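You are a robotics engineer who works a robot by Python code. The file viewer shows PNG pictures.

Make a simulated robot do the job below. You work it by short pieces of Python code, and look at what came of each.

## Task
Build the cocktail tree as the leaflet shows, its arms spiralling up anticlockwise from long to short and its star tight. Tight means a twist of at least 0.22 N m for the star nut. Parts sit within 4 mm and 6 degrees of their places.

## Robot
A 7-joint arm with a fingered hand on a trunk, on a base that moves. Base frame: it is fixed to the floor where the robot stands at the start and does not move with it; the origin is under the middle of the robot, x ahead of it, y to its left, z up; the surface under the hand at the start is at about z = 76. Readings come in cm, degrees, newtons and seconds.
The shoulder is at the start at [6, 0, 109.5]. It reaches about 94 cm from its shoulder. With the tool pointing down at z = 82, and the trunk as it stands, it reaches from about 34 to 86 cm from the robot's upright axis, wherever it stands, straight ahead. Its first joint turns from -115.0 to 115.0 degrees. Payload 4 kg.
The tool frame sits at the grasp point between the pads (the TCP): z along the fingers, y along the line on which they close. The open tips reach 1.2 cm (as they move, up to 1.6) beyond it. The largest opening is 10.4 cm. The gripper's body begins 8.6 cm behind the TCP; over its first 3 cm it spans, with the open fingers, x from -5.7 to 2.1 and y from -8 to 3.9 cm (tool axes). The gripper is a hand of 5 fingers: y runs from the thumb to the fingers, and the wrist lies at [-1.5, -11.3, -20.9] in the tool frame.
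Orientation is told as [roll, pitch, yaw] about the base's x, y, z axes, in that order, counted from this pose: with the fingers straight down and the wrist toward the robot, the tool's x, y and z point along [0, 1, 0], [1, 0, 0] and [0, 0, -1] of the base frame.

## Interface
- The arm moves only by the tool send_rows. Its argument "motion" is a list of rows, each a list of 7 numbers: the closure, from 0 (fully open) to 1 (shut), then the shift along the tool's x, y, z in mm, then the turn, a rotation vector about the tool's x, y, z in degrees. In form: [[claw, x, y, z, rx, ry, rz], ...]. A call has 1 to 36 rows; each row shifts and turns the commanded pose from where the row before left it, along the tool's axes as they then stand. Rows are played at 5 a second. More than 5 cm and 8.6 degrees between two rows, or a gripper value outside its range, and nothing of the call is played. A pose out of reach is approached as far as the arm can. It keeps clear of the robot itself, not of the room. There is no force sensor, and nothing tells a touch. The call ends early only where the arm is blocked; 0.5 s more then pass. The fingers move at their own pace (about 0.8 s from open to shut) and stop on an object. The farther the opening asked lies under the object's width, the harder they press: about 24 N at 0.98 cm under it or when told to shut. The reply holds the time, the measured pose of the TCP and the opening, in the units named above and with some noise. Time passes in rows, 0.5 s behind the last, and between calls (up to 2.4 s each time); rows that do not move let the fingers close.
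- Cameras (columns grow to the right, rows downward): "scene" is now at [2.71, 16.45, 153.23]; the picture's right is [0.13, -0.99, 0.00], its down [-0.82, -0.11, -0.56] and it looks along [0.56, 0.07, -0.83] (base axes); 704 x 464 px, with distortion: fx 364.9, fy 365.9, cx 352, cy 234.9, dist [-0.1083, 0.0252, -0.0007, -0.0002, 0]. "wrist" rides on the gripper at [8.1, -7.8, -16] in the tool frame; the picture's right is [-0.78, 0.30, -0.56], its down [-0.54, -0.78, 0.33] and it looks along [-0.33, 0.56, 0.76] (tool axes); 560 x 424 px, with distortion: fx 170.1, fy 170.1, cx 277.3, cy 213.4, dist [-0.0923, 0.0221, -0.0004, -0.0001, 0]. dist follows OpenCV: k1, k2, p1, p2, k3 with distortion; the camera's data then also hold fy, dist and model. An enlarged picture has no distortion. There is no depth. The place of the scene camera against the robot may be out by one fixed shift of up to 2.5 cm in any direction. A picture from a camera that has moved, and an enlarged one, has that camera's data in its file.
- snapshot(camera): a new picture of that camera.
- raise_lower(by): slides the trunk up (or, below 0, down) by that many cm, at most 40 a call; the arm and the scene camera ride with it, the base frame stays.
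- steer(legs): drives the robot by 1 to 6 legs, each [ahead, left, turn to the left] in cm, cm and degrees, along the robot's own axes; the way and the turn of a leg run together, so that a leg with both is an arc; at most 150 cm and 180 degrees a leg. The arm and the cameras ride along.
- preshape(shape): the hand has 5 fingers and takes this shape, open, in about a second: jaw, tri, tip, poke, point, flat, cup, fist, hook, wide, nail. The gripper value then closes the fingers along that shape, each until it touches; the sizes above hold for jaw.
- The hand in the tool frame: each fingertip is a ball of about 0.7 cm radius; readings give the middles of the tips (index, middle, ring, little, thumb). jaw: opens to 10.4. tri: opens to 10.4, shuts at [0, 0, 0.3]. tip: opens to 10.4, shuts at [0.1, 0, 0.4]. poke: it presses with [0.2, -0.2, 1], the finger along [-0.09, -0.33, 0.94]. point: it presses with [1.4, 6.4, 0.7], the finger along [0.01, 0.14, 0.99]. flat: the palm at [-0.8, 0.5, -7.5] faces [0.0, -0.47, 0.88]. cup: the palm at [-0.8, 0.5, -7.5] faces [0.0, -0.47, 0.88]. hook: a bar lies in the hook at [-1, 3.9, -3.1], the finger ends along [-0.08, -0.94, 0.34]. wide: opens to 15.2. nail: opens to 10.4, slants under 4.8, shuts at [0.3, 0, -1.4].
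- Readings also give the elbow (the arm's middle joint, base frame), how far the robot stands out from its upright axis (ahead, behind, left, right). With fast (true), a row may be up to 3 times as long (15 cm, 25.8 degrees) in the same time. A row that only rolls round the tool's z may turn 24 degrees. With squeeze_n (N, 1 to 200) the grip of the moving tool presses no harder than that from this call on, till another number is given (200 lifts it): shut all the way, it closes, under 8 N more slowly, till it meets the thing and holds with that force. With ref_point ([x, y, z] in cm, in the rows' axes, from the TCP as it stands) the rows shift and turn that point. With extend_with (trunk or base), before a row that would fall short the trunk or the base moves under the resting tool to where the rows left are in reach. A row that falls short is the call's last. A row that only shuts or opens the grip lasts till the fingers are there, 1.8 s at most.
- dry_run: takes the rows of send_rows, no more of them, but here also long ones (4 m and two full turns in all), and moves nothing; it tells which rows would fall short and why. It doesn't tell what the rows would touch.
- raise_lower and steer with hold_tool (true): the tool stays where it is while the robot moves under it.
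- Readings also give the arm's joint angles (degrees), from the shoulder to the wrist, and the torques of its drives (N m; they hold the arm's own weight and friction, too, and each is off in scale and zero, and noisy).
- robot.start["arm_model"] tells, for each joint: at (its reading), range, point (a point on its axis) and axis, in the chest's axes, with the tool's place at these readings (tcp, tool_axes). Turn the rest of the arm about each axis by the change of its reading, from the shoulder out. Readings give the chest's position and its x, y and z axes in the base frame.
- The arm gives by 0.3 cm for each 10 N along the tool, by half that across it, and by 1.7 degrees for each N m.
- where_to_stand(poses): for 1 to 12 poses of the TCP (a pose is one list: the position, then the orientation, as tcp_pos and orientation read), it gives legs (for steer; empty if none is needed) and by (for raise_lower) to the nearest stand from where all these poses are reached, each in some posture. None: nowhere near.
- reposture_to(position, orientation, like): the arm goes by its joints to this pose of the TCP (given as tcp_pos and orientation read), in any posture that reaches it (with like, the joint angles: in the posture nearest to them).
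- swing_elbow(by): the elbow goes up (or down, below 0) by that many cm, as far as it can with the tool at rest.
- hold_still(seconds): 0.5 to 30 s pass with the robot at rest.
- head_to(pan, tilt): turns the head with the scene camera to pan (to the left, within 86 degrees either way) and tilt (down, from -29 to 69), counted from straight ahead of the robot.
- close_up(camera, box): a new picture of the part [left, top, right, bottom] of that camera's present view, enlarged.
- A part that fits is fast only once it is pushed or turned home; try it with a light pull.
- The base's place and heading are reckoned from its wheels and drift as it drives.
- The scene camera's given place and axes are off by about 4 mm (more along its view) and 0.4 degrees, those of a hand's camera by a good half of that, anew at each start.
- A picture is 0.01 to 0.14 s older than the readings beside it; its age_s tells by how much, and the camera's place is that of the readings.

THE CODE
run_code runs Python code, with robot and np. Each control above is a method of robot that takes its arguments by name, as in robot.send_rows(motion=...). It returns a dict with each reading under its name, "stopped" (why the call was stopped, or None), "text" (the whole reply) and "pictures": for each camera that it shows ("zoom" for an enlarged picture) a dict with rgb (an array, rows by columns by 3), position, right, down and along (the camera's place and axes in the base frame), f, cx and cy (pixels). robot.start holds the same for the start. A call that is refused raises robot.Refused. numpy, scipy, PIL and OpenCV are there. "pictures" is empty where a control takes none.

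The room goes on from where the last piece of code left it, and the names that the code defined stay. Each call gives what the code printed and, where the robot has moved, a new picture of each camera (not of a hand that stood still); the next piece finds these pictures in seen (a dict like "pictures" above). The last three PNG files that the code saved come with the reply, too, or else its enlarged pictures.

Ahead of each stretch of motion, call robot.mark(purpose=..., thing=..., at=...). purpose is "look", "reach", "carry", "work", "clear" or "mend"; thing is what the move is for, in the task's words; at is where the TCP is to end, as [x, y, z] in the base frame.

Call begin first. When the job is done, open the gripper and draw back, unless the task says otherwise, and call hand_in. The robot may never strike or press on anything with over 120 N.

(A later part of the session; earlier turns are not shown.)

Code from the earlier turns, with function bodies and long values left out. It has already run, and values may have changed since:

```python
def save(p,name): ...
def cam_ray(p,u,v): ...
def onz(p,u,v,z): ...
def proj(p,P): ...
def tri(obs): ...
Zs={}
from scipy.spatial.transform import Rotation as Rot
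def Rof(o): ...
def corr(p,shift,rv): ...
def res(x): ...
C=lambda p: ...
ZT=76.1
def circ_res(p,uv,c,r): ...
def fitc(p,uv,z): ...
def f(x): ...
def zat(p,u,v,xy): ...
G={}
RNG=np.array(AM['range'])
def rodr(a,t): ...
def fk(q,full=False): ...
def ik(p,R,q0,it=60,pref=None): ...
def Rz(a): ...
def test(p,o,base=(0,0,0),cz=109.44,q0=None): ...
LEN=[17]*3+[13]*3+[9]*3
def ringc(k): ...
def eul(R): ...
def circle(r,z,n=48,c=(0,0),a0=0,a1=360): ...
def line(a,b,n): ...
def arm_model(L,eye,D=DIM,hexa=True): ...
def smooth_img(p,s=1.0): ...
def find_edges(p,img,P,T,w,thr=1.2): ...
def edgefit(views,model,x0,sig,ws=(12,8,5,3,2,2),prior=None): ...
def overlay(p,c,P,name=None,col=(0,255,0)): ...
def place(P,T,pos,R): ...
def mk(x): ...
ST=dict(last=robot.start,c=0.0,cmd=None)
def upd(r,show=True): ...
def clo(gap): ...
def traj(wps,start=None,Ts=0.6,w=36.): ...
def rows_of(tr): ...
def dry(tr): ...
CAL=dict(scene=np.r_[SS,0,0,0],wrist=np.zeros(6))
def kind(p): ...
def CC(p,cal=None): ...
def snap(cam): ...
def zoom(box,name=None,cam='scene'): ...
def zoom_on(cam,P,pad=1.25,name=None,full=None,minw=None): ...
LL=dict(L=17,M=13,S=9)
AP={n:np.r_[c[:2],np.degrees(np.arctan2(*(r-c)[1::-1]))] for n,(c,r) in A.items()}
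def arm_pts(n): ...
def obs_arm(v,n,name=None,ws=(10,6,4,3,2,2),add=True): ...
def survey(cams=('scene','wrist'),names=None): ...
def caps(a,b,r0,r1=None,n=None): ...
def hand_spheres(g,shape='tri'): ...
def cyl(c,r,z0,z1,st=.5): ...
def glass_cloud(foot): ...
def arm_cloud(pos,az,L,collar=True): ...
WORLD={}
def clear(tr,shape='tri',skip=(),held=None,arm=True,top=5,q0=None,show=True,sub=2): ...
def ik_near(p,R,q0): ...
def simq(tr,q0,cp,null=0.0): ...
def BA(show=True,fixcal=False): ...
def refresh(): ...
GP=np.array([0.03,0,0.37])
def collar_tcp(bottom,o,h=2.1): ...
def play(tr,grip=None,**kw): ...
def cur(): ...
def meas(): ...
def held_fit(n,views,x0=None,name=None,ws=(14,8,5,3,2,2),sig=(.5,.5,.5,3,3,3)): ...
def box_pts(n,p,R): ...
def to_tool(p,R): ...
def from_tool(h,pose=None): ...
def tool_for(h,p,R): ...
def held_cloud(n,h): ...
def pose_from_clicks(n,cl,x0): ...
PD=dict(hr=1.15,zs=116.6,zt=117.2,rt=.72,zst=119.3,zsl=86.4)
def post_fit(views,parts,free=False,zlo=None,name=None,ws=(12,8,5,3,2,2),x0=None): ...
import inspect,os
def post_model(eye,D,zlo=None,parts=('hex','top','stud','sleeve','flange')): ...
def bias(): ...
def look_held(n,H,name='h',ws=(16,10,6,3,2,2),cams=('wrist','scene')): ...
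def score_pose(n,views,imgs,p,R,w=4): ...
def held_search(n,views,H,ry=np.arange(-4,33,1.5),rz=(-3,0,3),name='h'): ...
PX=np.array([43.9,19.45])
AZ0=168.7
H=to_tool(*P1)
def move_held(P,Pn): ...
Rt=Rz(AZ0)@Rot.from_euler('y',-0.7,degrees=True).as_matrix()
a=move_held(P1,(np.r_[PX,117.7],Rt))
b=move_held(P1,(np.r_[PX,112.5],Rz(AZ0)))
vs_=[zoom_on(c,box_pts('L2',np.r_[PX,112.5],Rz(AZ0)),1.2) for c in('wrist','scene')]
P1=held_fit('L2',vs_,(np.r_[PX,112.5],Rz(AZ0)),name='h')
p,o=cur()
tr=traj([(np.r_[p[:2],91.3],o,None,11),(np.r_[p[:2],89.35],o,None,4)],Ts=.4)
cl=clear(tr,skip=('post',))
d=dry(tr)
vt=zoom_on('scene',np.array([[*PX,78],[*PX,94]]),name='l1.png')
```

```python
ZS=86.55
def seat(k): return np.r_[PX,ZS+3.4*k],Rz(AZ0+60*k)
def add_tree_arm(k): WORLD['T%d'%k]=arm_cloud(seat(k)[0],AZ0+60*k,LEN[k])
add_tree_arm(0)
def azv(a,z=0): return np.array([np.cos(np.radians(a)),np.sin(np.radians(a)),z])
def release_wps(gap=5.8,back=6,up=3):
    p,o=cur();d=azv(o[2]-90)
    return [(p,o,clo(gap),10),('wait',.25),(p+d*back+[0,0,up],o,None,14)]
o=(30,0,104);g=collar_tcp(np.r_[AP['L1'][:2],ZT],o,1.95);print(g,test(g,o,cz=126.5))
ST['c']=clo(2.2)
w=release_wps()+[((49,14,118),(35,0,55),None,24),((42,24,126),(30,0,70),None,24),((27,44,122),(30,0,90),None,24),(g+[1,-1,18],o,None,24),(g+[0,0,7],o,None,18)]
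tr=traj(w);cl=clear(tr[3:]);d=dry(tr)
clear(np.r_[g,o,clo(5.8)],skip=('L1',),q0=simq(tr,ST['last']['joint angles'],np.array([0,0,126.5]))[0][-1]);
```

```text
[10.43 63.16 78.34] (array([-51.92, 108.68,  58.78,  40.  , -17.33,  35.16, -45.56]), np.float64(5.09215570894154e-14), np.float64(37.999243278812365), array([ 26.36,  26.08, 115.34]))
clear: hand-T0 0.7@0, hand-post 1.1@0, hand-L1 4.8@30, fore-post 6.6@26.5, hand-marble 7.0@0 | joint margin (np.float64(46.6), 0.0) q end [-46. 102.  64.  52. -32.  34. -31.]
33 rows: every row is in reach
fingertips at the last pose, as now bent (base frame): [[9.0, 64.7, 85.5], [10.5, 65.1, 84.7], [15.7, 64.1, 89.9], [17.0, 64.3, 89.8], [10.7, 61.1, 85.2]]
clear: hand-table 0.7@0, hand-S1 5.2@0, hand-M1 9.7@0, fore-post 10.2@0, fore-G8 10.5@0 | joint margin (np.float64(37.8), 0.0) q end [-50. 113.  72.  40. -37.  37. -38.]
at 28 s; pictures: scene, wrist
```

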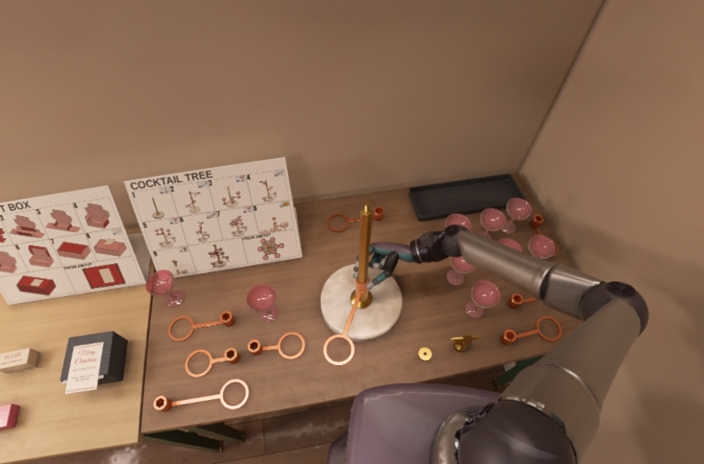

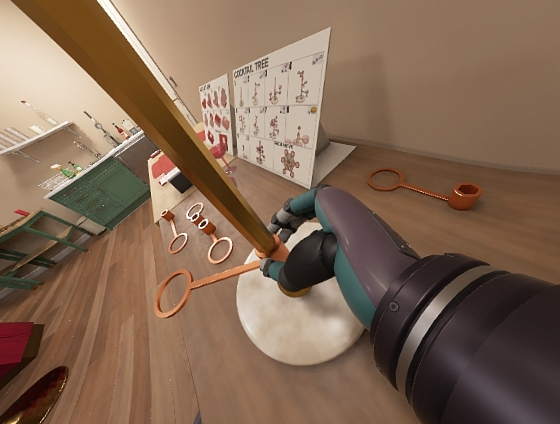

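```python
def go(wps,purpose,thing,minc=0.6,shape='tri',skip=(),held=None,grip=None,Ts=.6,w=36.,first=0,force=False,**kw):
    tr=traj(wps,Ts=Ts,w=w);cl=clear(tr[first:],shape=shape,skip=skip,held=held);d=robot.dry_run(motion=rows_of(tr))
    if 'fall short' in d['text'] or (cl[0][1][0]<minc and not force):
        print('NOT PLAYED',len(tr)-1,d['text']);raise RuntimeError('not played')
    robot.mark(purpose=purpose,thing=thing,at=[float(a) for a in tr[-1,:3]])
    return play(tr,grip=grip,**kw)
def release(thing,gap=5.8,back=6,up=3):
    ST['c']=clo(gap);p,o=cur();d=azv(o[2]-90)
    tr=traj([('wait',.35),(p+d*back+[0,0,up],o,None,16)],Ts=.4)
    robot.mark(purpose='clear',thing=thing,at=[float(a) for a in tr[-1,:3]]);return play(tr)
release('first long arm')
r=go([((49,14,118),(35,0,55),None,24),((42,24,126),(30,0,70),None,24),((27,44,122),(30,0,90),None,24),(g+[1,-1,18],o,None,24),(g+[0,0,6],o,None,18)],'reach','second long arm')
v=zoom_on('wrist',arm_pts('L1'));print(obs_arm(v,'L1','l1.png',ws=(16,10,6,3,2,2)),AP['L1'])
```

```text
t 30.6 tcp [48.9, 15.52, 92.46] [58.4, 1.5, 51.4] gap 5.82 stop None 
 q [43.2, 104.9, 67.3, 74.0, -24.6, 57.6, -34.2] elbow [30.71, -23.42, 117.8] chest [0.2, -0.13, 126.49] 
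 tips [[0.96, 3.63, 0.35], [-0.86, 3.64, 0.39], [-2.53, -0.67, -5.46], [-3.62, -0.9, -6.18], [-0.06, -3.75, 0.24]] tq [1.06, -27.17, 5.22, 0.95, 1.06, 0.25, 0.11]
 off aim [-0.12 -0.04  0.11] [0.15 0.09 0.03]
clear: hand-post 3.2@8.5, hand-L1 3.9@28, hand-T0 5.2@0, fore-post 6.7@24.5, hand-table 6.7@28 | joint margin (np.float64(48.8), 28.0) q end [-47. 103.  64.  51. -31.  34. -33.]
t 37.4 tcp [10.26, 63.22, 84.52] [29.9, -0.2, 103.9] gap 5.82 stop None 
 q [-45.0, 104.7, 67.4, 52.8, -37.8, 34.1, -29.2] elbow [29.95, 24.03, 117.75] chest [0.19, 0.31, 126.61] 
 tips [[0.96, 3.63, 0.35], [-0.86, 3.64, 0.39], [-2.53, -0.67, -5.46], [-3.62, -0.9, -6.18], [-0.06, -3.75, 0.24]] tq [1.28, -32.35, 4.37, 0.0, 0.58, -0.26, 0.11]
 off aim [-0.17  0.06  0.18] [-0.1 -0.2 -0.1]
(array([ 10.28,  63.33, -71.29,  75.97]), 0.63) [ 10.22  63.11 -71.33]
at 37 s; pictures: scene, wrist, l1.png
```

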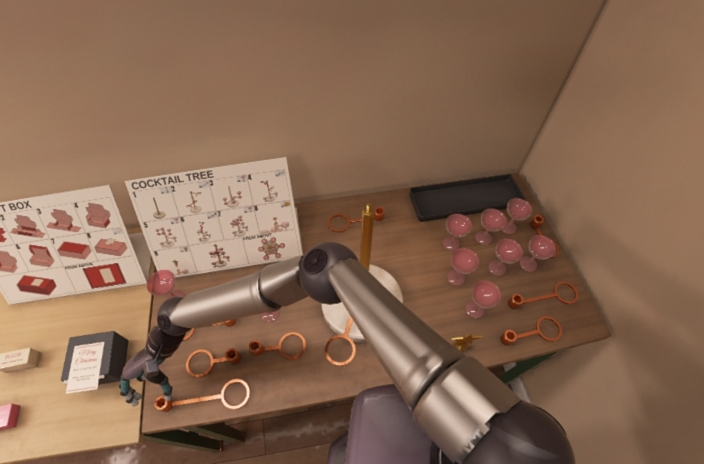

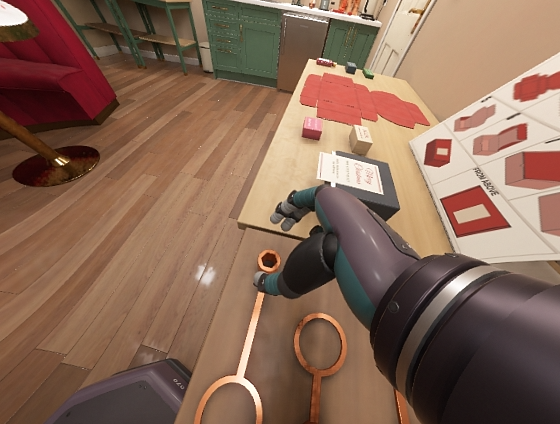

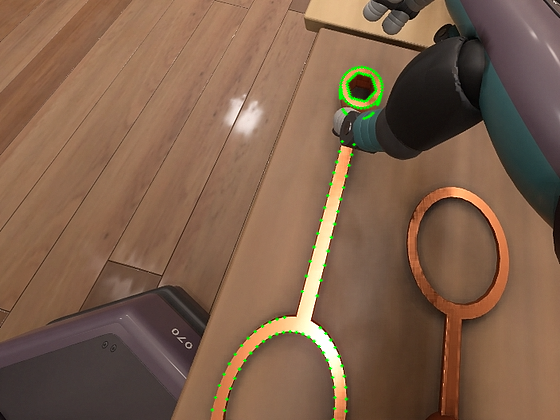

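```python
def grab_collar(n,xy,o,thing,h=1.95,skip=()):
    g=collar_tcp(np.r_[xy,ZT],o,h)-0.7*bias()[0]
    r=go([(g+[0,0,2],o,None,12),(g,o,None,6)],'reach',thing,skip=(n,)+tuple(skip),grip=1.0,Ts=.4,minc=.3)
    x0=(np.r_[xy,ZT],Rz(AP[n][2]));v=zoom_on('wrist',box_pts(n,*x0),1.1)
    H=to_tool(*held_fit(n,[v],x0,ws=(20,12,6,3,2,2),sig=(.3,.3,.1,.5,.5,3)));WORLD.pop(n);print('in hand',H[0],H[1][:,2]);return H
H=grab_collar('L1',np.array([10.26,63.25]),(30,0,104),'second long arm')
tp,to=tool_for(H,np.r_[PX,120.9],seat(1)[1]);print(tp,to)
p,o=cur()
r=go([(p+[0,0,3],o,None,10),(p+[2,-2,20],o,None,24),((24,46,123),(30,0,88),None,24),((38,27,126),(30,0,56),None,22),(tp,to,None,12)],'carry','second long arm',held=held_cloud('L1',H))
vs_=[zoom_on(c,box_pts('L1',*from_tool(H)),1.25) for c in('wrist','scene')]
P1=held_search('L1',vs_,H,ry=np.arange(-6,7,3))
```

```text
clear: hand-table 0.6@6, hand-S1 5.2@6, fore-post 7.1@0, hand-M1 9.5@6, fore-G8 10.4@6 | joint margin (np.float64(38.4), 6.0) q end [-50. 113.  70.  40. -35.  37. -39.]
t 42.1 tcp [10.45, 63.49, 78.27] [29.9, -0.3, 103.9] gap 2.08 stop None 
 q [-53.0, 105.7, 51.3, 41.8, -5.3, 33.2, -50.7] elbow [25.88, 26.85, 116.8] chest [0.03, 0.32, 126.49] 
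 tips [[0.91, 1.84, 0.4], [-0.86, 1.64, 0.34], [-2.45, -0.71, -6.11], [-3.65, -0.8, -6.68], [0.06, -1.94, 0.33]] tq [0.93, -33.45, 3.53, -2.18, 0.71, -0.06, 0.13]
 off aim [-0.13  0.23  0.05] [-0.1 -0.3 -0.1]
held L1 [10.25 63.19 75.91] roll,pitch,az [  0.02  -0.17 -70.  ] [(132, 247)]
in hand [-0.95 -0.25  2.18] [ 0.5   0.01 -0.87]
[ 44.25  19.41 123.26] [29.94 -0.47 42.6 ]
clear: hand-table 0.6@0, held-post 1.9@23.5, hand-post 2.6@25, held-S1 3.7@2.5, hand-S1 5.2@0 | joint margin (np.float64(38.5), 0.0) q end [ 50.  30.  68. 109.  22.  39. -38.]
t 48.1 tcp [44.21, 19.31, 123.31] [29.8, -0.4, 42.7] gap 2.04 stop None 
 q [49.7, 28.9, 67.7, 109.8, 24.0, 39.3, -38.9] elbow [16.83, -13.19, 157.31] chest [0.18, 0.07, 126.46] 
 tips [[0.77, 1.72, 0.38], [-0.81, 1.71, 0.39], [-2.49, -0.4, -6.63], [-3.76, -0.49, -7.0], [0.06, -1.94, 0.33]] tq [1.18, -14.87, 2.89, -5.96, 1.04, -0.17, 0.17]
 off aim [-0.04 -0.1   0.05] [-0.14  0.07  0.1 ]
held L1 [ 44.04  19.62 121.04] roll,pitch,az [  -5.21    3.99 -128.57] [(100, 251), (232, 268)]
at 48 s; pictures: scene, wrist, h0.png, h1.png
```

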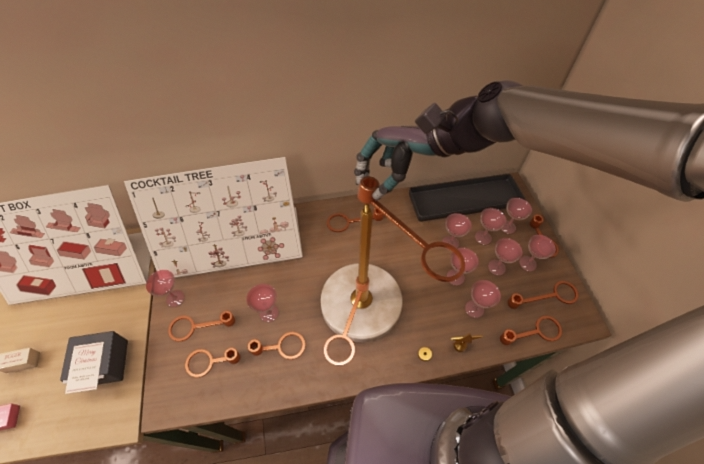

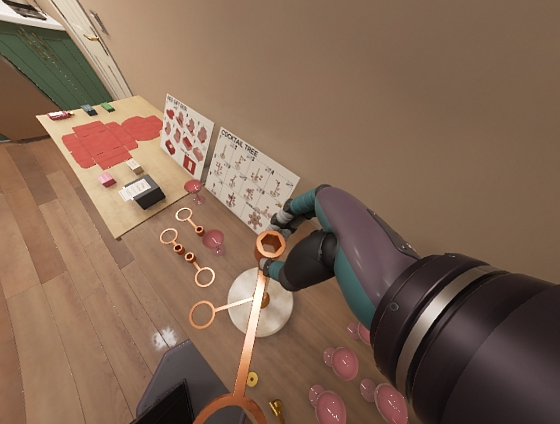

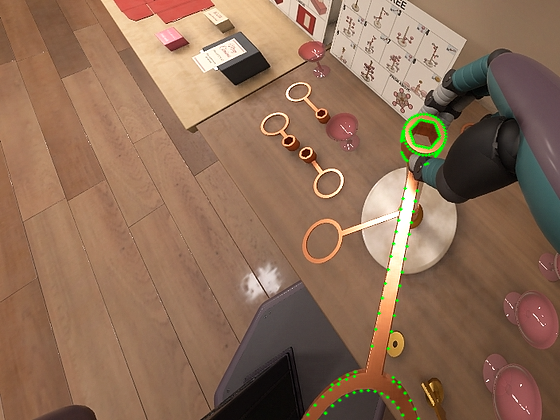

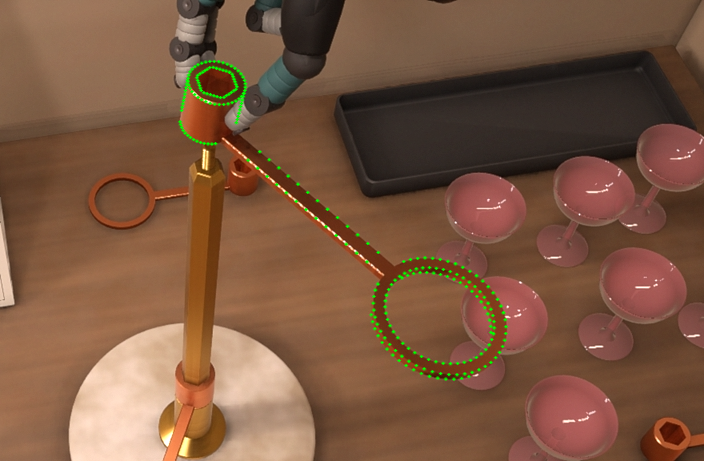

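```python
def check_top(n,P1,vs_):
    a=held_fit(n,[vs_[1]],P1,ws=(4,3,2,2))
    vt=zoom_on('scene',np.array([[*PX,112],[*PX,125]]));vw=zoom([238,212,308,275],None,'wrist')
    P=held_fit(n,[vw,vt,vs_[1]],a,ws=(8,5,3,2,2),name='h');os.remove('h2.png')
    x=post_fit([vt],[('hex','top','stud')],zlo=111,ws=(6,4,3,2,2))
    return P,x
P1,xp=check_top('L1',P1,vs_)
print(to_tool(*P1))
```

```text
held L1 [ 43.97  19.61 121.09] roll,pitch,az [  -5.46    3.52 -128.8 ] [(231, 268)]
held L1 [ 44.08  19.61 120.99] roll,pitch,az [  -5.18    3.84 -128.69] [(62, 251), (95, 268), (229, 268)]
post [43.89 19.44 49.12] [(86, 116)]
(array([-0.89,  0.09,  2.17]), array([[-0.16, -0.9 ,  0.41],
       [-0.99,  0.15, -0.05],
       [-0.02, -0.41, -0.91]]))
at 48 s; pictures: h0.png, h1.png
```

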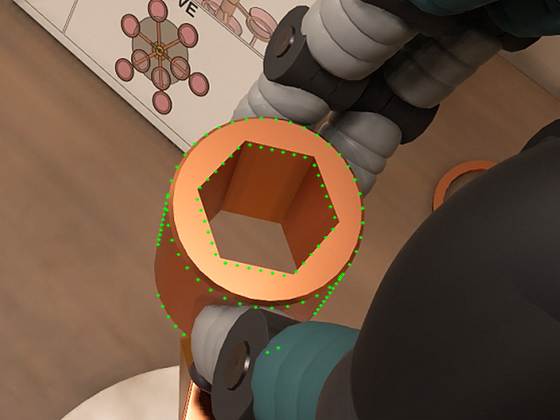

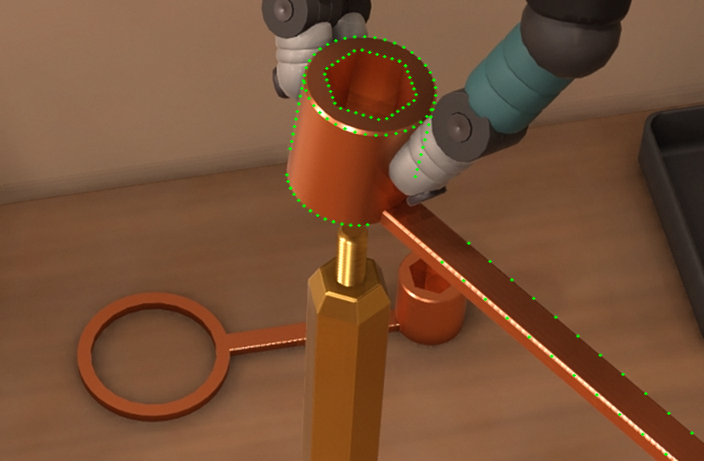

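```python
def engage(n,k,P1,thing,zend=111.5,over=0.0):
    Rs=seat(k)[1]
    a=move_held(P1,(np.r_[PX,118.0],Rs@Rot.from_euler('y',-over,degrees=True).as_matrix()));b=move_held(P1,(np.r_[PX,zend],Rs))
    tr=traj([(*a,None,5),(a[0]-[0,0,2.2],a[1],None,3),(*b,None,6)],w=14,Ts=.4)
    print(a,b);robot.mark(purpose='carry',thing=thing,at=[float(x) for x in tr[-1,:3]])
    r=play(tr);x0=(np.r_[PX,zend],Rs)
    v=zoom_on('scene',box_pts(n,*x0),1.2);P=held_fit(n,[v],x0,name='h',ws=(8,5,3,2,2));return P
PX=np.array([43.89,19.44]);AZ0=168.8
P1=(np.array([44.03,19.62,121.05]),P1[1])
P2=engage('L1',1,P1,'second long arm')
zoom([225,170,345,290],'l2.png','wrist');
```

```text
(array([ 44.04,  19.47, 120.23]), array([24.23,  2.52, 39.82])) (array([ 44.04,  19.47, 113.73]), array([24.23,  2.52, 39.82]))
t 51.1 tcp [43.88, 19.37, 113.89] [24.2, 2.3, 39.8] gap 2.01 stop None 
 q [39.2, 35.2, 58.0, 116.4, 17.4, 22.4, -38.6] elbow [21.61, -12.8, 155.07] chest [0.24, -0.03, 126.5] 
 tips [[0.77, 1.72, 0.38], [-1.0, 1.71, 0.4], [-2.49, -0.4, -6.63], [-3.76, -0.49, -7.0], [0.06, -1.94, 0.33]] tq [-0.44, -15.34, 3.17, -3.31, 0.62, 0.25, 0.28]
 off aim [-0.16 -0.1   0.16] [-0.03 -0.22 -0.02]
held L1 [ 43.9   19.47 111.57] roll,pitch,az [   0.24   -0.24 -131.74] [(227, 263)]
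at 51 s; pictures: scene, wrist, h0.png, l2.png
```

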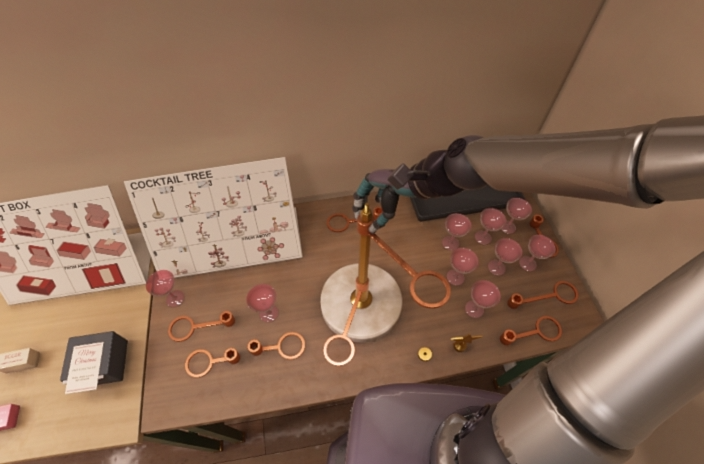

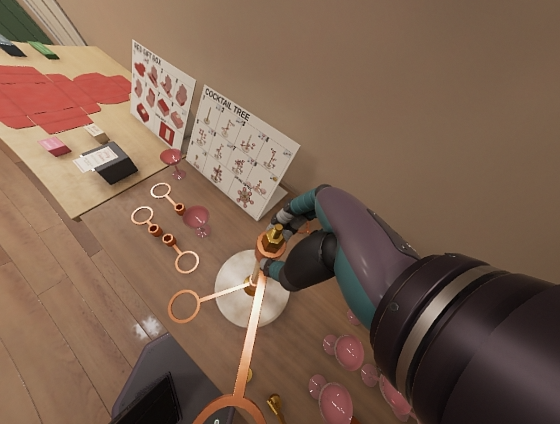

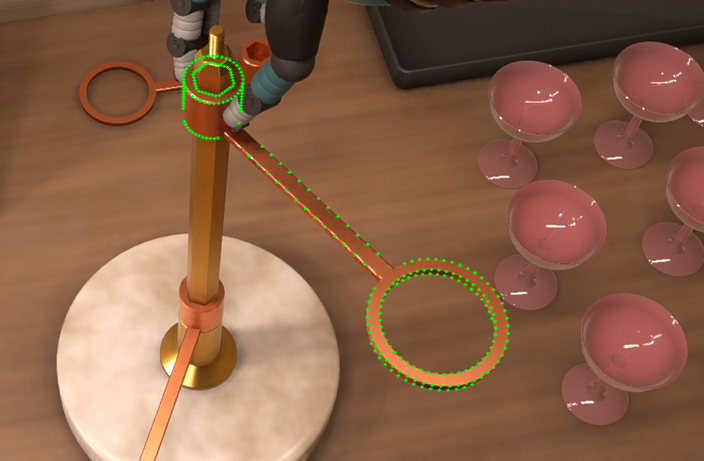

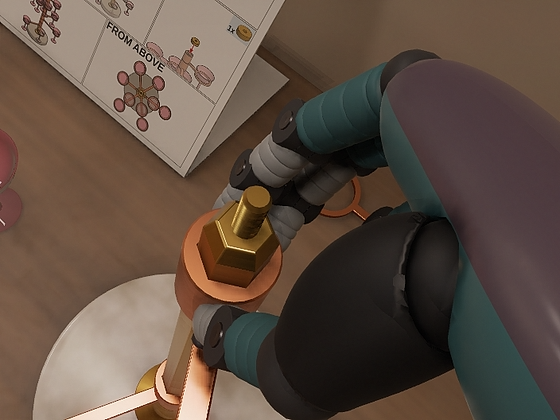

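```python
def palm_clear(p,o):
    S=hand_spheres(2.2);S=S[S[:,2]<-3.5];P=S[:,:3]@Rof(o).T+p
    return (np.linalg.norm(P[:,:2]-PX,axis=1)-S[:,3]-1.15).min()
def slide(n,k,P2,thing,tmin=27):
    p,o=cur();o2=o.copy();o2[0]=max(o[0],tmin);p2=p+(Rof(o)-Rof(o2))@GP
    dz=P2[0][2]-seat(k)[0][2]+0.25;print('palm',palm_clear(p,o),palm_clear(p2,o2),'dz',dz)
    w=[]
    if dz>5: w+=[(p2-[0,0,2.5],o2,None,8),(p2-[0,0,dz-1.8],o2,None,12)]
    w+=[(p2-[0,0,dz],o2,None,4)]
    r=go(w,'carry',thing,skip=('post',)+tuple('T%d'%j for j in range(k)),Ts=.4)
    x0=seat(k);v=zoom_on('scene',box_pts(n,*x0),1.2);P=held_fit(n,[v],x0,ws=(8,5,3,2,2));print('seat',x0[0])
    zoom_on('scene',np.array([[*PX,x0[0][2]-6],[*PX,x0[0][2]+6]]),name='l1.png');add_tree_arm(k)
slide('L1',1,P2,'second long arm')
```

```text
palm 0.9684858866350505 1.4127331682338045 dz 21.870165250160866
clear: hand-marble 11.2@14, hand-table 14.3@14, hand-G2 18.8@14, hand-G8 20.5@14, hand-G1 20.7@14 | joint margin (np.float64(35.9), 4.0) q end [ 32.  74.  44. 109.   6.   2. -53.]
t 54.1 tcp [43.98, 19.38, 92.17] [27.1, 2.3, 40.0] gap 2.02 stop None 
 q [32.3, 73.6, 44.9, 110.0, 4.8, 1.8, -52.0] elbow [34.62, -17.91, 136.45] chest [0.22, -0.05, 126.52] 
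 tips [[0.77, 1.72, 0.38], [-1.0, 1.71, 0.4], [-2.49, -0.4, -6.63], [-3.76, -0.49, -7.0], [0.06, -1.94, 0.33]] tq [0.4, -19.56, 2.48, 0.69, -0.05, 0.46, 0.08]
 off aim [-0.07 -0.08  0.31] [ 0.1  -0.22  0.18]
held L1 [43.9  19.46 89.93] roll,pitch,az [   0.18   -0.21 -131.53] [(207, 256)]
seat [43.89 19.44 89.95]
at 54 s; pictures: scene, wrist, l1.png
```

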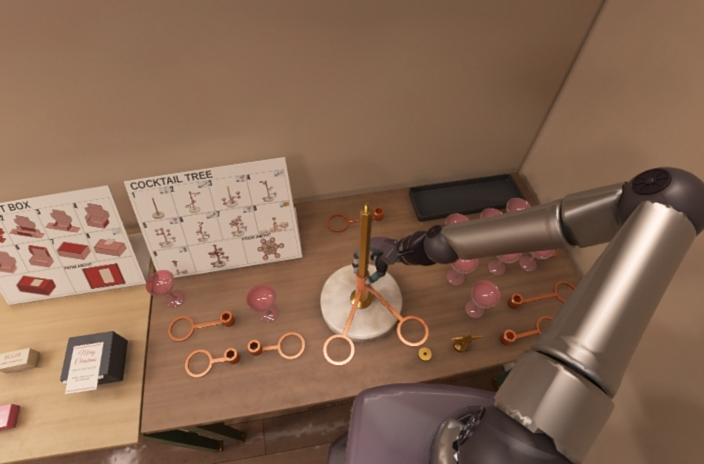

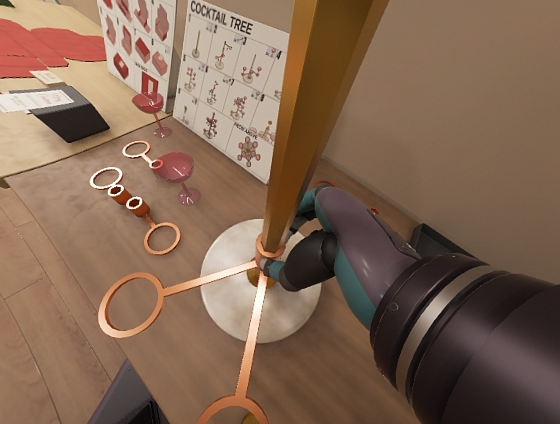

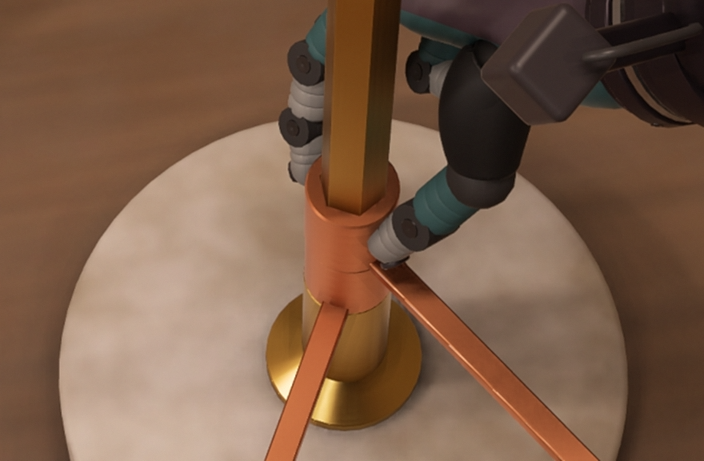

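```python
for n,k,uv in [('G1','gl1',(240,317)),('G2','gR',(115,395)),('G3','gR',(85,239)),('G4','gR',(320,351)),('G5','gR',(245,215)),('G6','gR',(479,335)),('G7','gR',(370,167)),('G8','gL',(611,298)),('G9','gL',(199,243))]:
    G[n]=onz(CC(Zs[k]),*uv,ZT+.2);WORLD[n]=glass_cloud(np.r_[G[n][:2],ZT])
print(G)
CP=np.array([0.1,0,126.5])
def chain(segs,shape='tri',q=None,s0=None,skip=(),c=None):
    q=np.array(ST['last']['joint angles'] if q is None else q);s0=s0 or cur();c0=ST['c']
    if c is not None: ST['c']=c
    for sg in segs:
        w,sk=(sg if isinstance(sg,tuple) else (sg,()))
        tr=traj(w,s0);Q,E,err=simq(tr,q,CP,0.03)
        print('%d rows q2min %.0f margin %.0f err %.1f'%(len(tr)-1,Q[:,1].min(),np.minimum(Q-RNG[:,0],RNG[:,1]-Q).min(),err),'elbow',E[-1].round(0),end=' ')
        clear(tr,shape,skip=tuple(skip)+sk,q0=q,top=3);q=Q[-1];s0=(tr[-1,:3],tr[-1,3:6]);ST['c']=tr[-1,6]
    ST['c']=c0;return q
p,o=cur()
for yaw in(-72,-84):
    o3=(30,0,yaw);g=collar_tcp(np.r_[AP['L3'][:2],ZT],o3,2.0);print(yaw)
    chain([[((50,10,99),(30,0,25),None,20),((52,-12,99),(30,0,-40),None,20),(g+[0,0,14],o3,None,20),(g+[0,0,6],o3,None,15)],([(g,o3,None,10)],('L3',)),
       ([(g+[0,0,16],o3,None,20),((44,-4,103),o3,None,20),((42,9,113),o3,None,20),((43,14,125),o3,None,20),((*PX,123.3),o3,None,20)],('L3',)),([((*PX,95.6),o3,None,12)],('post','T0','T1'))],s0=(p+azv(o[2]-90)*6+[0,0,3],o),c=clo(5.8))
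```

```text
{'G1': array([ 46.15, -11.81,  76.29]), 'G2': array([55.34, -6.61, 76.29]), 'G3': array([67.02, -5.3 , 76.29]), 'G4': array([ 60.24, -19.04,  76.29]), 'G5': array([ 70.42, -15.58,  76.29]), 'G6': array([ 62.77, -28.79,  76.29]), 'G7': array([ 75.72, -24.13,  76.29]), 'G8': array([37.39, 43.87, 76.29]), 'G9': array([37.56, 71.5 , 76.29])}
-72
22 rows q2min 66 margin 30 err 0.0 elbow [ 16. -34. 126.] clear: hand-G1 2.4@22, hand-L3 3.9@22, hand-T1 4.3@0 | joint margin (np.float64(30.2), 12.5) q end [ 71.  89.  40. 109.  11. -57. -11.]
6 rows q2min 92 margin 38 err 0.0 elbow [ 17. -33. 121.] clear: hand-table 0.8@6, hand-G1 2.3@1.5, hand-M3 2.3@6 | joint margin (np.float64(38.4), 0.0) q end [ 70.  98.  38. 101.   5. -56.  -9.]
22 rows q2min 50 margin 5 err 0.0 elbow [ 32.  -7. 149.] clear: hand-table 0.8@0, hand-M3 2.3@0, hand-G1 2.3@3 | joint margin (np.float64(12.0), 12.5) q end [ 13.  32.  78. 114. 106. -90.  -8.]
15 rows q2min 49 margin 8 err 0.0 elbow [ 39.   3. 137.] clear: hand-marble 14.9@15, hand-table 18.0@15, hand-G8 19.4@15 | joint margin (np.float64(9.4), 0.0) q end [-15.  64.  38. 115.  79. -78.  27.]
-84
23 rows q2min 66 margin 30 err 0.0 elbow [ 19. -32. 125.] clear: hand-G1 1.9@23, hand-L3 3.9@23, hand-T1 4.3@0 | joint margin (np.float64(29.9), 14.5) q end [ 65.  89.  41. 109.  21. -67.  -3.]
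6 rows q2min 92 margin 44 err 0.0 elbow [ 20. -31. 121.] clear: hand-table 0.8@6, hand-G1 1.6@6, hand-M3 2.7@6 | joint margin (np.float64(43.5), 0.0) q end [ 64.  98.  38. 100.  15. -66.  -2.]
22 rows q2min 50 margin 0 err 0.1 elbow [ 32.  -4. 149.] clear: hand-table 0.8@0, hand-G1 1.6@0, hand-post 2.7@18.5 | joint margin (np.float64(16.4), 12.0) q end [  4.  33.  70. 108. 111. -97.  -0.]
15 rows q2min 49 margin 2 err 0.0 elbow [ 39.   5. 137.] clear: hand-marble 14.9@15, hand-table 18.0@15, hand-G8 19.4@15 | joint margin (np.float64(4.4), 0.0) q end [-19.  64.  37. 108.  91. -79.  29.]
at 54 s; pictures: none, as the robot has not moved
```

```python
def dry_long(wps,s0=None):
    p,o=s0 or cur();X=[np.r_[p,o,.5]]
    for w in wps: X.append(np.r_[w[0],w[1] if w[1] is not None else X[-1][3:6],.5])
    r=robot.dry_run(motion=rows_of(np.array(X)));print(r['text'].split('\n')[0]);return r
o3=(30,0,-82);g=collar_tcp(np.r_[AP['L3'][:2],ZT],o3,2.0)
W=[(p+azv(o[2]-90)*6+[0,0,3],o),((50,10,99),(30,0,25)),((52,-12,99),(30,0,-40)),(g+[0,0,14],o3),(g,o3),(g+[0,0,16],o3),((44,-4,103),o3),((42,9,113),o3),((43,14,125),o3),((*PX,123.3),o3),((*PX,95.6),o3)]
r=dry_long(W);print(r.keys())
def postures(p,o,cp=None,n=60):
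    cp=CP if cp is None else cp;rng=np.random.default_rng(0);out=[]
    for i in range(n):
        q0=np.array([rng.uniform(-100,100),rng.uniform(20,100),rng.uniform(-110,110),100,rng.uniform(-60,60),rng.uniform(-50,50),rng.uniform(-90,90)])
        q=q0
        for j in range(4): q,e=ik_near(np.array(p)-cp,Rof(o),q)
        if e<.05: out.append(q)
    out=sorted(out,key=lambda q:q[2]);last=-999
    for q in out:
        if q[2]-last>18: print('  ',q.round(0),'margin %.0f'%np.minimum(q-RNG[:,0],RNG[:,1]-q).min(),(fk(q,True)[2][3]+cp).round(0));last=q[2]
    return out
for pp in(g,(*PX,123.3),(*PX,95.6)): print(pp);postures(pp,o3)
```

```text
every row is in reach
dict_keys(['stopped', 'text', 'every row is in reach', 'fingertips at the last pose, as now bent (base frame)', 'pictures'])
[ 48.93 -22.8   78.39]
   [ -62.  153.  -70.  101.  -23.  -45. -139.] margin 2 [13. 14. 95.]
   [-26. 106. -46. 101.   5. -33. 130.] margin 42 [ 36.  15. 117.]
   [ -5.  90. -27. 101.  19. -38.  86.] margin 51 [ 41.   3. 126.]
   [ 16.  84.  -7. 101.  23. -47.  55.] margin 51 [ 39. -10. 130.]
   [ 37.  85.  12. 101.  22. -55.  31.] margin 51 [ 34. -21. 130.]
   [ 56.  92.  30. 101.  16. -62.   7.] margin 51 [ 25. -29. 125.]
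   [ 77. 110.  49. 100.   6. -67. -22.] margin 35 [ 13. -32. 115.]
(np.float64(43.89), np.float64(19.44), 123.3)
   [ -83.  114. -141.  109.   75.  103.   67.] margin 6 [ 10.  32. 113.]
   [ -98.   97. -121.  109.   59.   83.   76.] margin 14 [  1.  34. 123.]
   [-108.   72. -103.  109.   35.   63.   94.] margin 4 [ -4.  32. 137.]
   [-104.   32.  -70.  109.  -20.   58.  141.] margin 8 [  1.  18. 156.]
   [-77.  17. -32. 109. 139. -67. -22.] margin 25 [  8.  10. 160.]
   [-51.  15.  -1. 109. 132. -72. -16.] margin 32 [ 12.   7. 160.]
   [-24.  17.  31. 109. 125. -78. -11.] margin 35 [ 15.   4. 160.]
   [ -6.  22.  52. 109. 119. -85.  -7.] margin 30 [ 19.   1. 159.]
   [  10.   46.   85.  109.  101. -109.    2.] margin 6 [ 31.  -4. 151.]
(np.float64(43.89), np.float64(19.44), 95.6)
   [-100.  152. -117.  109.  107.  100.  101.] margin 3 [ 3. 16. 96.]
   [-109.  113.  -81.  109.   77.   60.  100.] margin 3 [ -4.  31. 113.]
   [-100.   87.  -63.  109.   45.   36.  118.] margin 12 [ -0.  34. 129.]
   [-80.  64. -36. 109. 155. -30.  -6.] margin 9 [ 11.  31. 142.]
   [-58.  56. -10. 109. 120. -44.  19.] margin 43 [ 21.  25. 146.]
   [ -41.   56.   10.  109.  -75.   57. -154.] margin 18 [ 28.  19. 146.]
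   [-23.  61.  31. 109.  93. -73.  29.] margin 42 [ 34.  12. 143.]
   [ -8.  73.  50. 109.  80. -91.  28.] margin 24 [ 39.   5. 137.]
   [   4.   93.   68.  109.   62. -113.   20.] margin 2 [ 41.  -2. 125.]
at 54 s; pictures: scene, wrist
```

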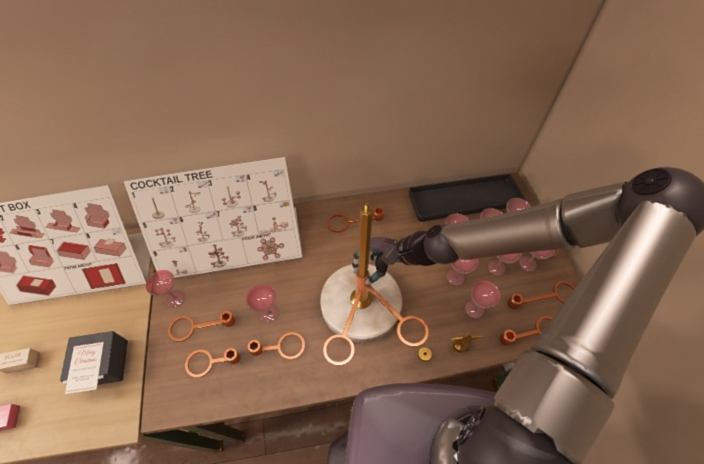

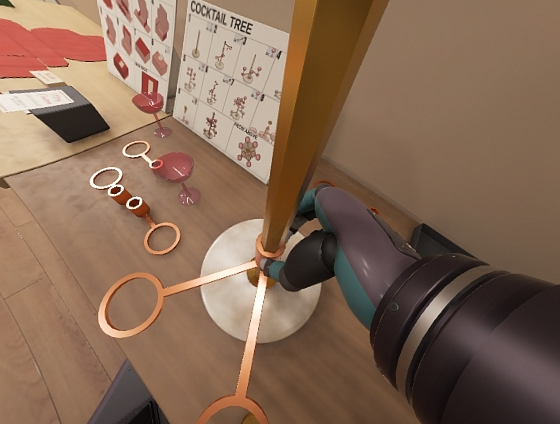

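```python
def tree_pts(eye,ks,parts=('hex','sleeve','flange'),zlo=None,hexa=False):
    R=Rz(AZ0);o=np.r_[PX,0];P,T=place(*post_model(R.T@(eye-o),PD,zlo,parts),o,R);P=[P];T=[T]
    for k in ks:
        p,R=seat(k);a,b=place(*arm_model(LEN[k],R.T@(eye-p),hexa=hexa),p,R);P.append(a);T.append(b)
    return np.vstack(P),np.vstack(T)
def cam_fit(views,pts,name=None,sig=(.2,.2,.2,.2,.2,.2),ws=(10,6,4,3,2,2)):
    kd=views[0]['kind']
    def model(x,i,ref): return (CC(views[i],{kd:x}),*pts[i])
    x,info=edgefit(views,model,CAL[kd],sig,ws=ws)
    if name:
        for i,v in enumerate(views): overlay(v,*model(x,i,x)[:2],name='%s%d.png'%(name,i))
    print(kd,x,info);return x
va=zoom([90,215,330,400],None,'wrist');vb=zoom([200,20,400,280],None,'wrist');eye=CC(va)['position']
pa=tree_pts(eye,[0,1],('hex',),94)
arms=[place(*arm_model(LL[n[0]],Rz(AP[n][2]).T@(eye-np.r_[AP[n][:2],ZT])),np.r_[AP[n][:2],ZT],Rz(AP[n][2])) for n in('S1','S2','M1')]
vc=zoom([80,130,200,260],None,'wrist');pc=(np.vstack([a[0] for a in arms]),np.vstack([a[1] for a in arms]))
print(CAL['wrist']);x=cam_fit([va,vb,vc],[pa,pa,pc],name='c')
# the earlier hover view of arm 2, with its pose from the scene camera alone
Pa=held_fit('L1',[vs_[1]],P1,ws=(4,3,2,2));eye2=CC(vs_[0])['position']
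pb=place(*arm_model(17,Pa[1].T@(eye2-Pa[0])),*Pa);pt_=tree_pts(eye2,[0],('flange',))
x2=cam_fit([vs_[0]],[(np.vstack([pb[0],pt_[0]]),np.vstack([pb[1],pt_[1]]))])
```

```text
[ 0.27 -0.05  0.25  0.21 -0.11 -0.08]
wrist [ 0.17 -0.08  0.04  0.13  0.11 -0.26] [(278, 616), (205, 616), (728, 777)]
held L1 [ 43.97  19.61 121.09] roll,pitch,az [  -5.47    3.52 -128.8 ] [(231, 268)]
wrist [ 0.18 -0.07  0.12  0.05  0.01 -0.13] [(308, 479)]
at 54 s; pictures: c0.png, c1.png, c2.png
```

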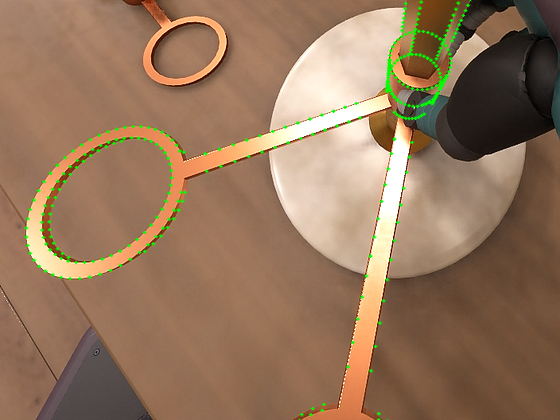

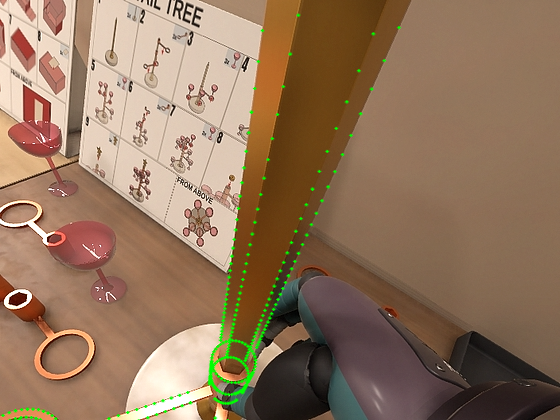

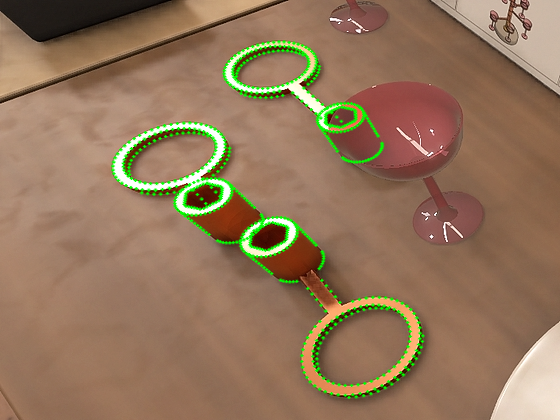

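```python
CAL['wrist']=np.array([0.18,-0.07,0.08,0.09,0.04,-0.18])
release('second long arm')
o3=(30,0,-84);g=collar_tcp(np.r_[AP['L3'][:2],ZT],o3,2.0)
r=go([((50,9,99),(30,0,22),None,20),((52,-12,99),(30,0,-45),None,20),(g+[0,0,14],o3,None,20),(g+[0,0,6],o3,None,15)],'reach','third long arm',w=40)
v=zoom_on('wrist',arm_pts('L3'));xw,gd=obs_arm(v,'L3','l1.png',ws=(16,10,6,3,2,2));print(xw,gd,AP['L3'])
```

```text
t 56.6 tcp [47.68, 14.83, 94.72] [27.2, 2.4, 39.9] gap 5.79 stop None 
 q [36.9, 69.6, 45.3, 105.2, 4.2, 12.7, -51.9] elbow [32.12, -19.5, 138.7] chest [0.24, -0.02, 126.5] 
 tips [[0.78, 3.57, 0.33], [-0.93, 3.56, 0.47], [-2.51, -0.71, -5.48], [-3.61, -0.91, -6.15], [-0.1, -3.67, 0.29]] tq [1.29, -25.2, 4.02, -1.62, 0.18, 0.04, 0.05]
 off aim [-0.22 -0.02 -0.14] [ 0.2  -0.12  0.08]
clear: hand-G1 1.9@22, hand-L3 3.9@22, hand-T1 4.3@0, hand-post 4.5@0, hand-T0 6.1@0 | joint margin (np.float64(28.9), 12.5) q end [ 64.  89.  40. 109.  21. -66.  -3.]
t 62.4 tcp [48.96, -22.7, 84.29] [29.9, 0.2, -83.9] gap 5.79 stop None 
 q [69.7, 93.8, 45.4, 108.4, 18.3, -68.6, -10.4] elbow [18.21, -32.91, 124.54] chest [-0.02, -0.14, 126.63] 
 tips [[0.78, 3.57, 0.33], [-0.93, 3.56, 0.47], [-2.51, -0.71, -5.48], [-3.61, -0.91, -6.15], [-0.1, -3.67, 0.29]] tq [1.22, -24.37, 3.73, 1.23, -0.78, -0.52, 0.11]
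 off aim [ 0.03  0.09 -0.1 ] [-0.1  0.2  0.1]
[ 48.9  -22.59 -71.73  76.08] 0.75 [ 49.14 -22.77 -71.73]
at 62 s; pictures: scene, wrist, l1.png
```

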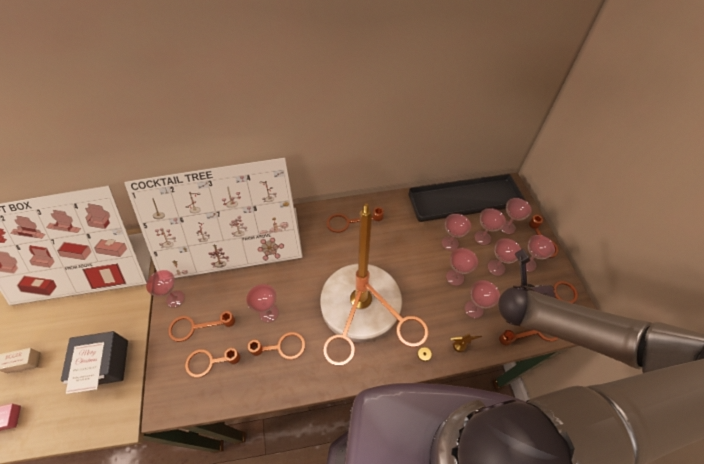

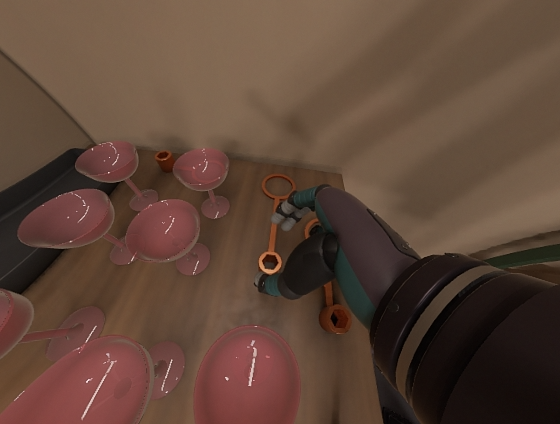

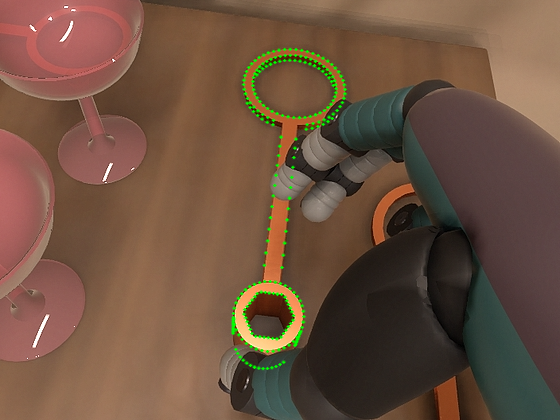

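```python
GV=[zoom([160,135,245,225],None,'wrist'),zoom([110,190,225,285],None,'wrist'),zoom([60,130,175,220],None,'wrist')]
H=grab_collar('L3',np.array([48.95,-22.63]),o3,'third long arm',h=2.0)
tp,to=tool_for(H,np.r_[PX,120.9],seat(2)[1]);print(tp,to)
p,o=cur()
r=go([(p+[0,0,3],o,None,10),(p+[0,0,16],o,None,22),((44,-4,103),to,None,22),((42,8,114),to,None,22),((43,13,125),to,None,20),(tp,to,None,12)],'carry','third long arm',held=held_cloud('L3',H))
vs_=[zoom_on(c,box_pts('L3',*from_tool(H)),1.25) for c in('wrist','scene')]
P1=held_search('L3',vs_,H,ry=np.arange(-9,10,3))
```

```text
clear: hand-table 0.9@6, hand-G1 1.7@2.5, hand-M3 2.7@6, hand-star 6.3@6, fore-star 6.5@6 | joint margin (np.float64(43.0), 0.0) q end [ 65.  99.  39. 100.  14. -66.  -4.]
t 66.4 tcp [48.63, -22.71, 78.57] [29.9, 0.2, -83.9] gap 2.03 stop None 
 q [67.9, 100.9, 41.5, 101.2, 12.7, -67.1, -7.5] elbow [19.29, -31.83, 119.81] chest [0.06, -0.1, 126.64] 
 tips [[0.73, 1.67, 0.44], [-1.1, 1.7, 0.4], [-2.55, -0.76, -6.21], [-3.62, -0.8, -6.72], [0.04, -2.11, 0.36]] tq [0.91, -24.01, 3.39, 1.45, -0.73, -0.51, 0.11]
 off aim [-0.09  0.01  0.1 ] [-0.1  0.2  0.1]
held L3 [ 48.87 -22.59  76.12] roll,pitch,az [ -0.18  -0.14 -71.86] [(225, 268)]
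in hand [-1.01 -0.08  2.25] [ 0.5  -0.01 -0.87]
[ 43.65  19.31 123.35] [ 30.05   0.37 -83.23]
clear: hand-table 0.9@0, hand-G1 1.7@0, held-post 1.9@20.5, hand-post 2.6@22, hand-M3 2.7@0 | joint margin (np.float64(16.2), 11.5) q end [  5.  33.  71. 109. 111. -96.  -1.]
t 72.0 tcp [43.58, 19.2, 123.42] [30.0, 0.6, -83.1] gap 1.98 stop None 
 q [8.6, 35.2, 76.4, 109.6, 109.3, -98.6, 0.4] elbow [26.12, -2.92, 155.03] chest [0.19, 0.2, 126.6] 
 tips [[0.94, 1.74, 0.43], [-0.81, 1.72, 0.38], [-2.52, -0.38, -6.53], [-3.68, -0.58, -7.06], [-0.18, -1.97, 0.18]] tq [1.31, -18.27, 2.59, -4.88, -1.08, -0.77, 0.2]
 off aim [-0.07 -0.11  0.07] [-0.05  0.23  0.13]
held L3 [ 43.94  19.39 120.7 ] roll,pitch,az [  2.47   1.85 -66.87] [(226, 269), (61, 271)]
at 72 s; pictures: scene, wrist, h0.png, h1.png
```

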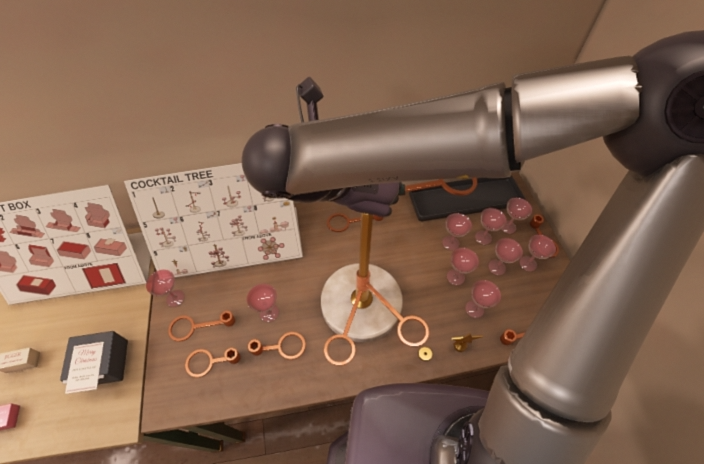

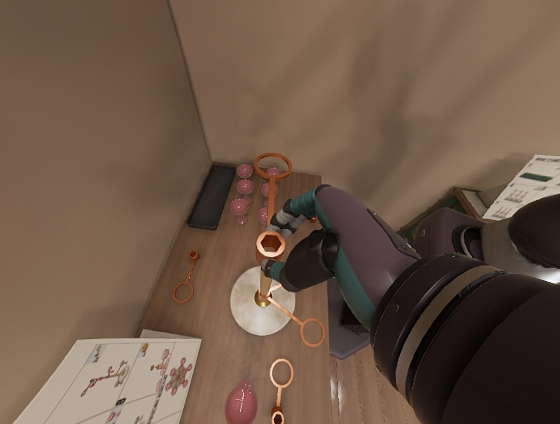

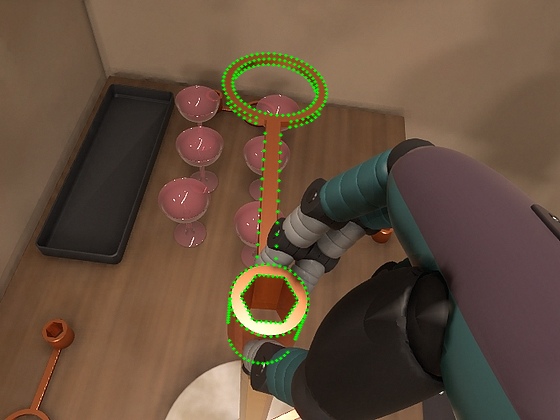

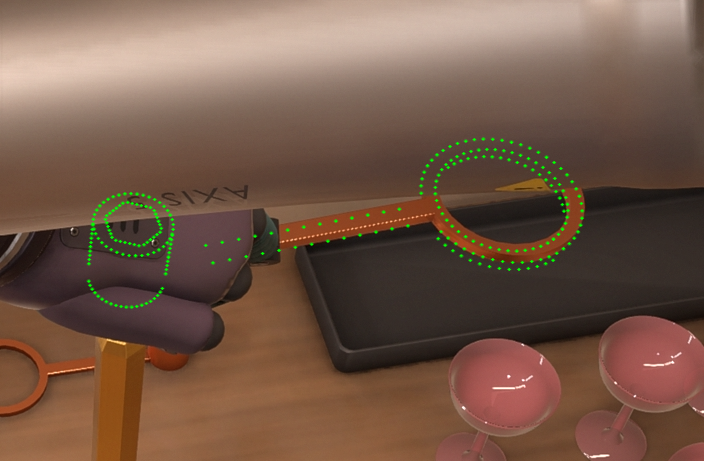

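```python
vw=zoom([236,215,306,280],None,'wrist');vr=zoom([240,145,305,200],None,'wrist');vb=zoom([225,260,335,355],None,'wrist')
P1=held_fit('L3',[vw,vr,vs_[0]],P1,ws=(8,5,3,2,2),name='h');os.remove('h2.png')
def tree_fit(views,ks,parts=('sleeve','flange'),zlo=None,name=None,ws=(8,5,3,2,2)):
    cs=[CC(v) for v in views];pts=[tree_pts(c['position'],ks,parts,zlo) for c in cs];o=np.r_[PX,0]
    def model(x,i,ref): return (cs[i],*place(pts[i][0]-o,pts[i][1],o+np.r_[x[:2],x[3]],Rz(x[2])))
    x,info=edgefit(views,model,np.zeros(4),[.4,.4,2,.1],ws=ws)
    if name:
        for i,v in enumerate(views): overlay(v,*model(x,i,x)[:2],name='%s%d.png'%(name,i))
    print('tree off (x,y,az,z)',x,info);return x
x=tree_fit([vb],[0,1],('flange',),name='t')
x=tree_fit([zoom([315,250,435,370])],[0,1],('flange','sleeve','hex'),zlo=94)
```

```text
held L3 [ 43.87  19.5  120.93] roll,pitch,az [  2.16   2.28 -66.87] [(92, 269), (135, 269), (215, 269)]
tree off (x,y,az,z) [-0.27  0.13  0.05 -0.07] [(229, 437)]
tree off (x,y,az,z) [ 0.09  0.01  0.07 -0.29] [(426, 679)]
at 72 s; pictures: h0.png, h1.png, t0.png
```

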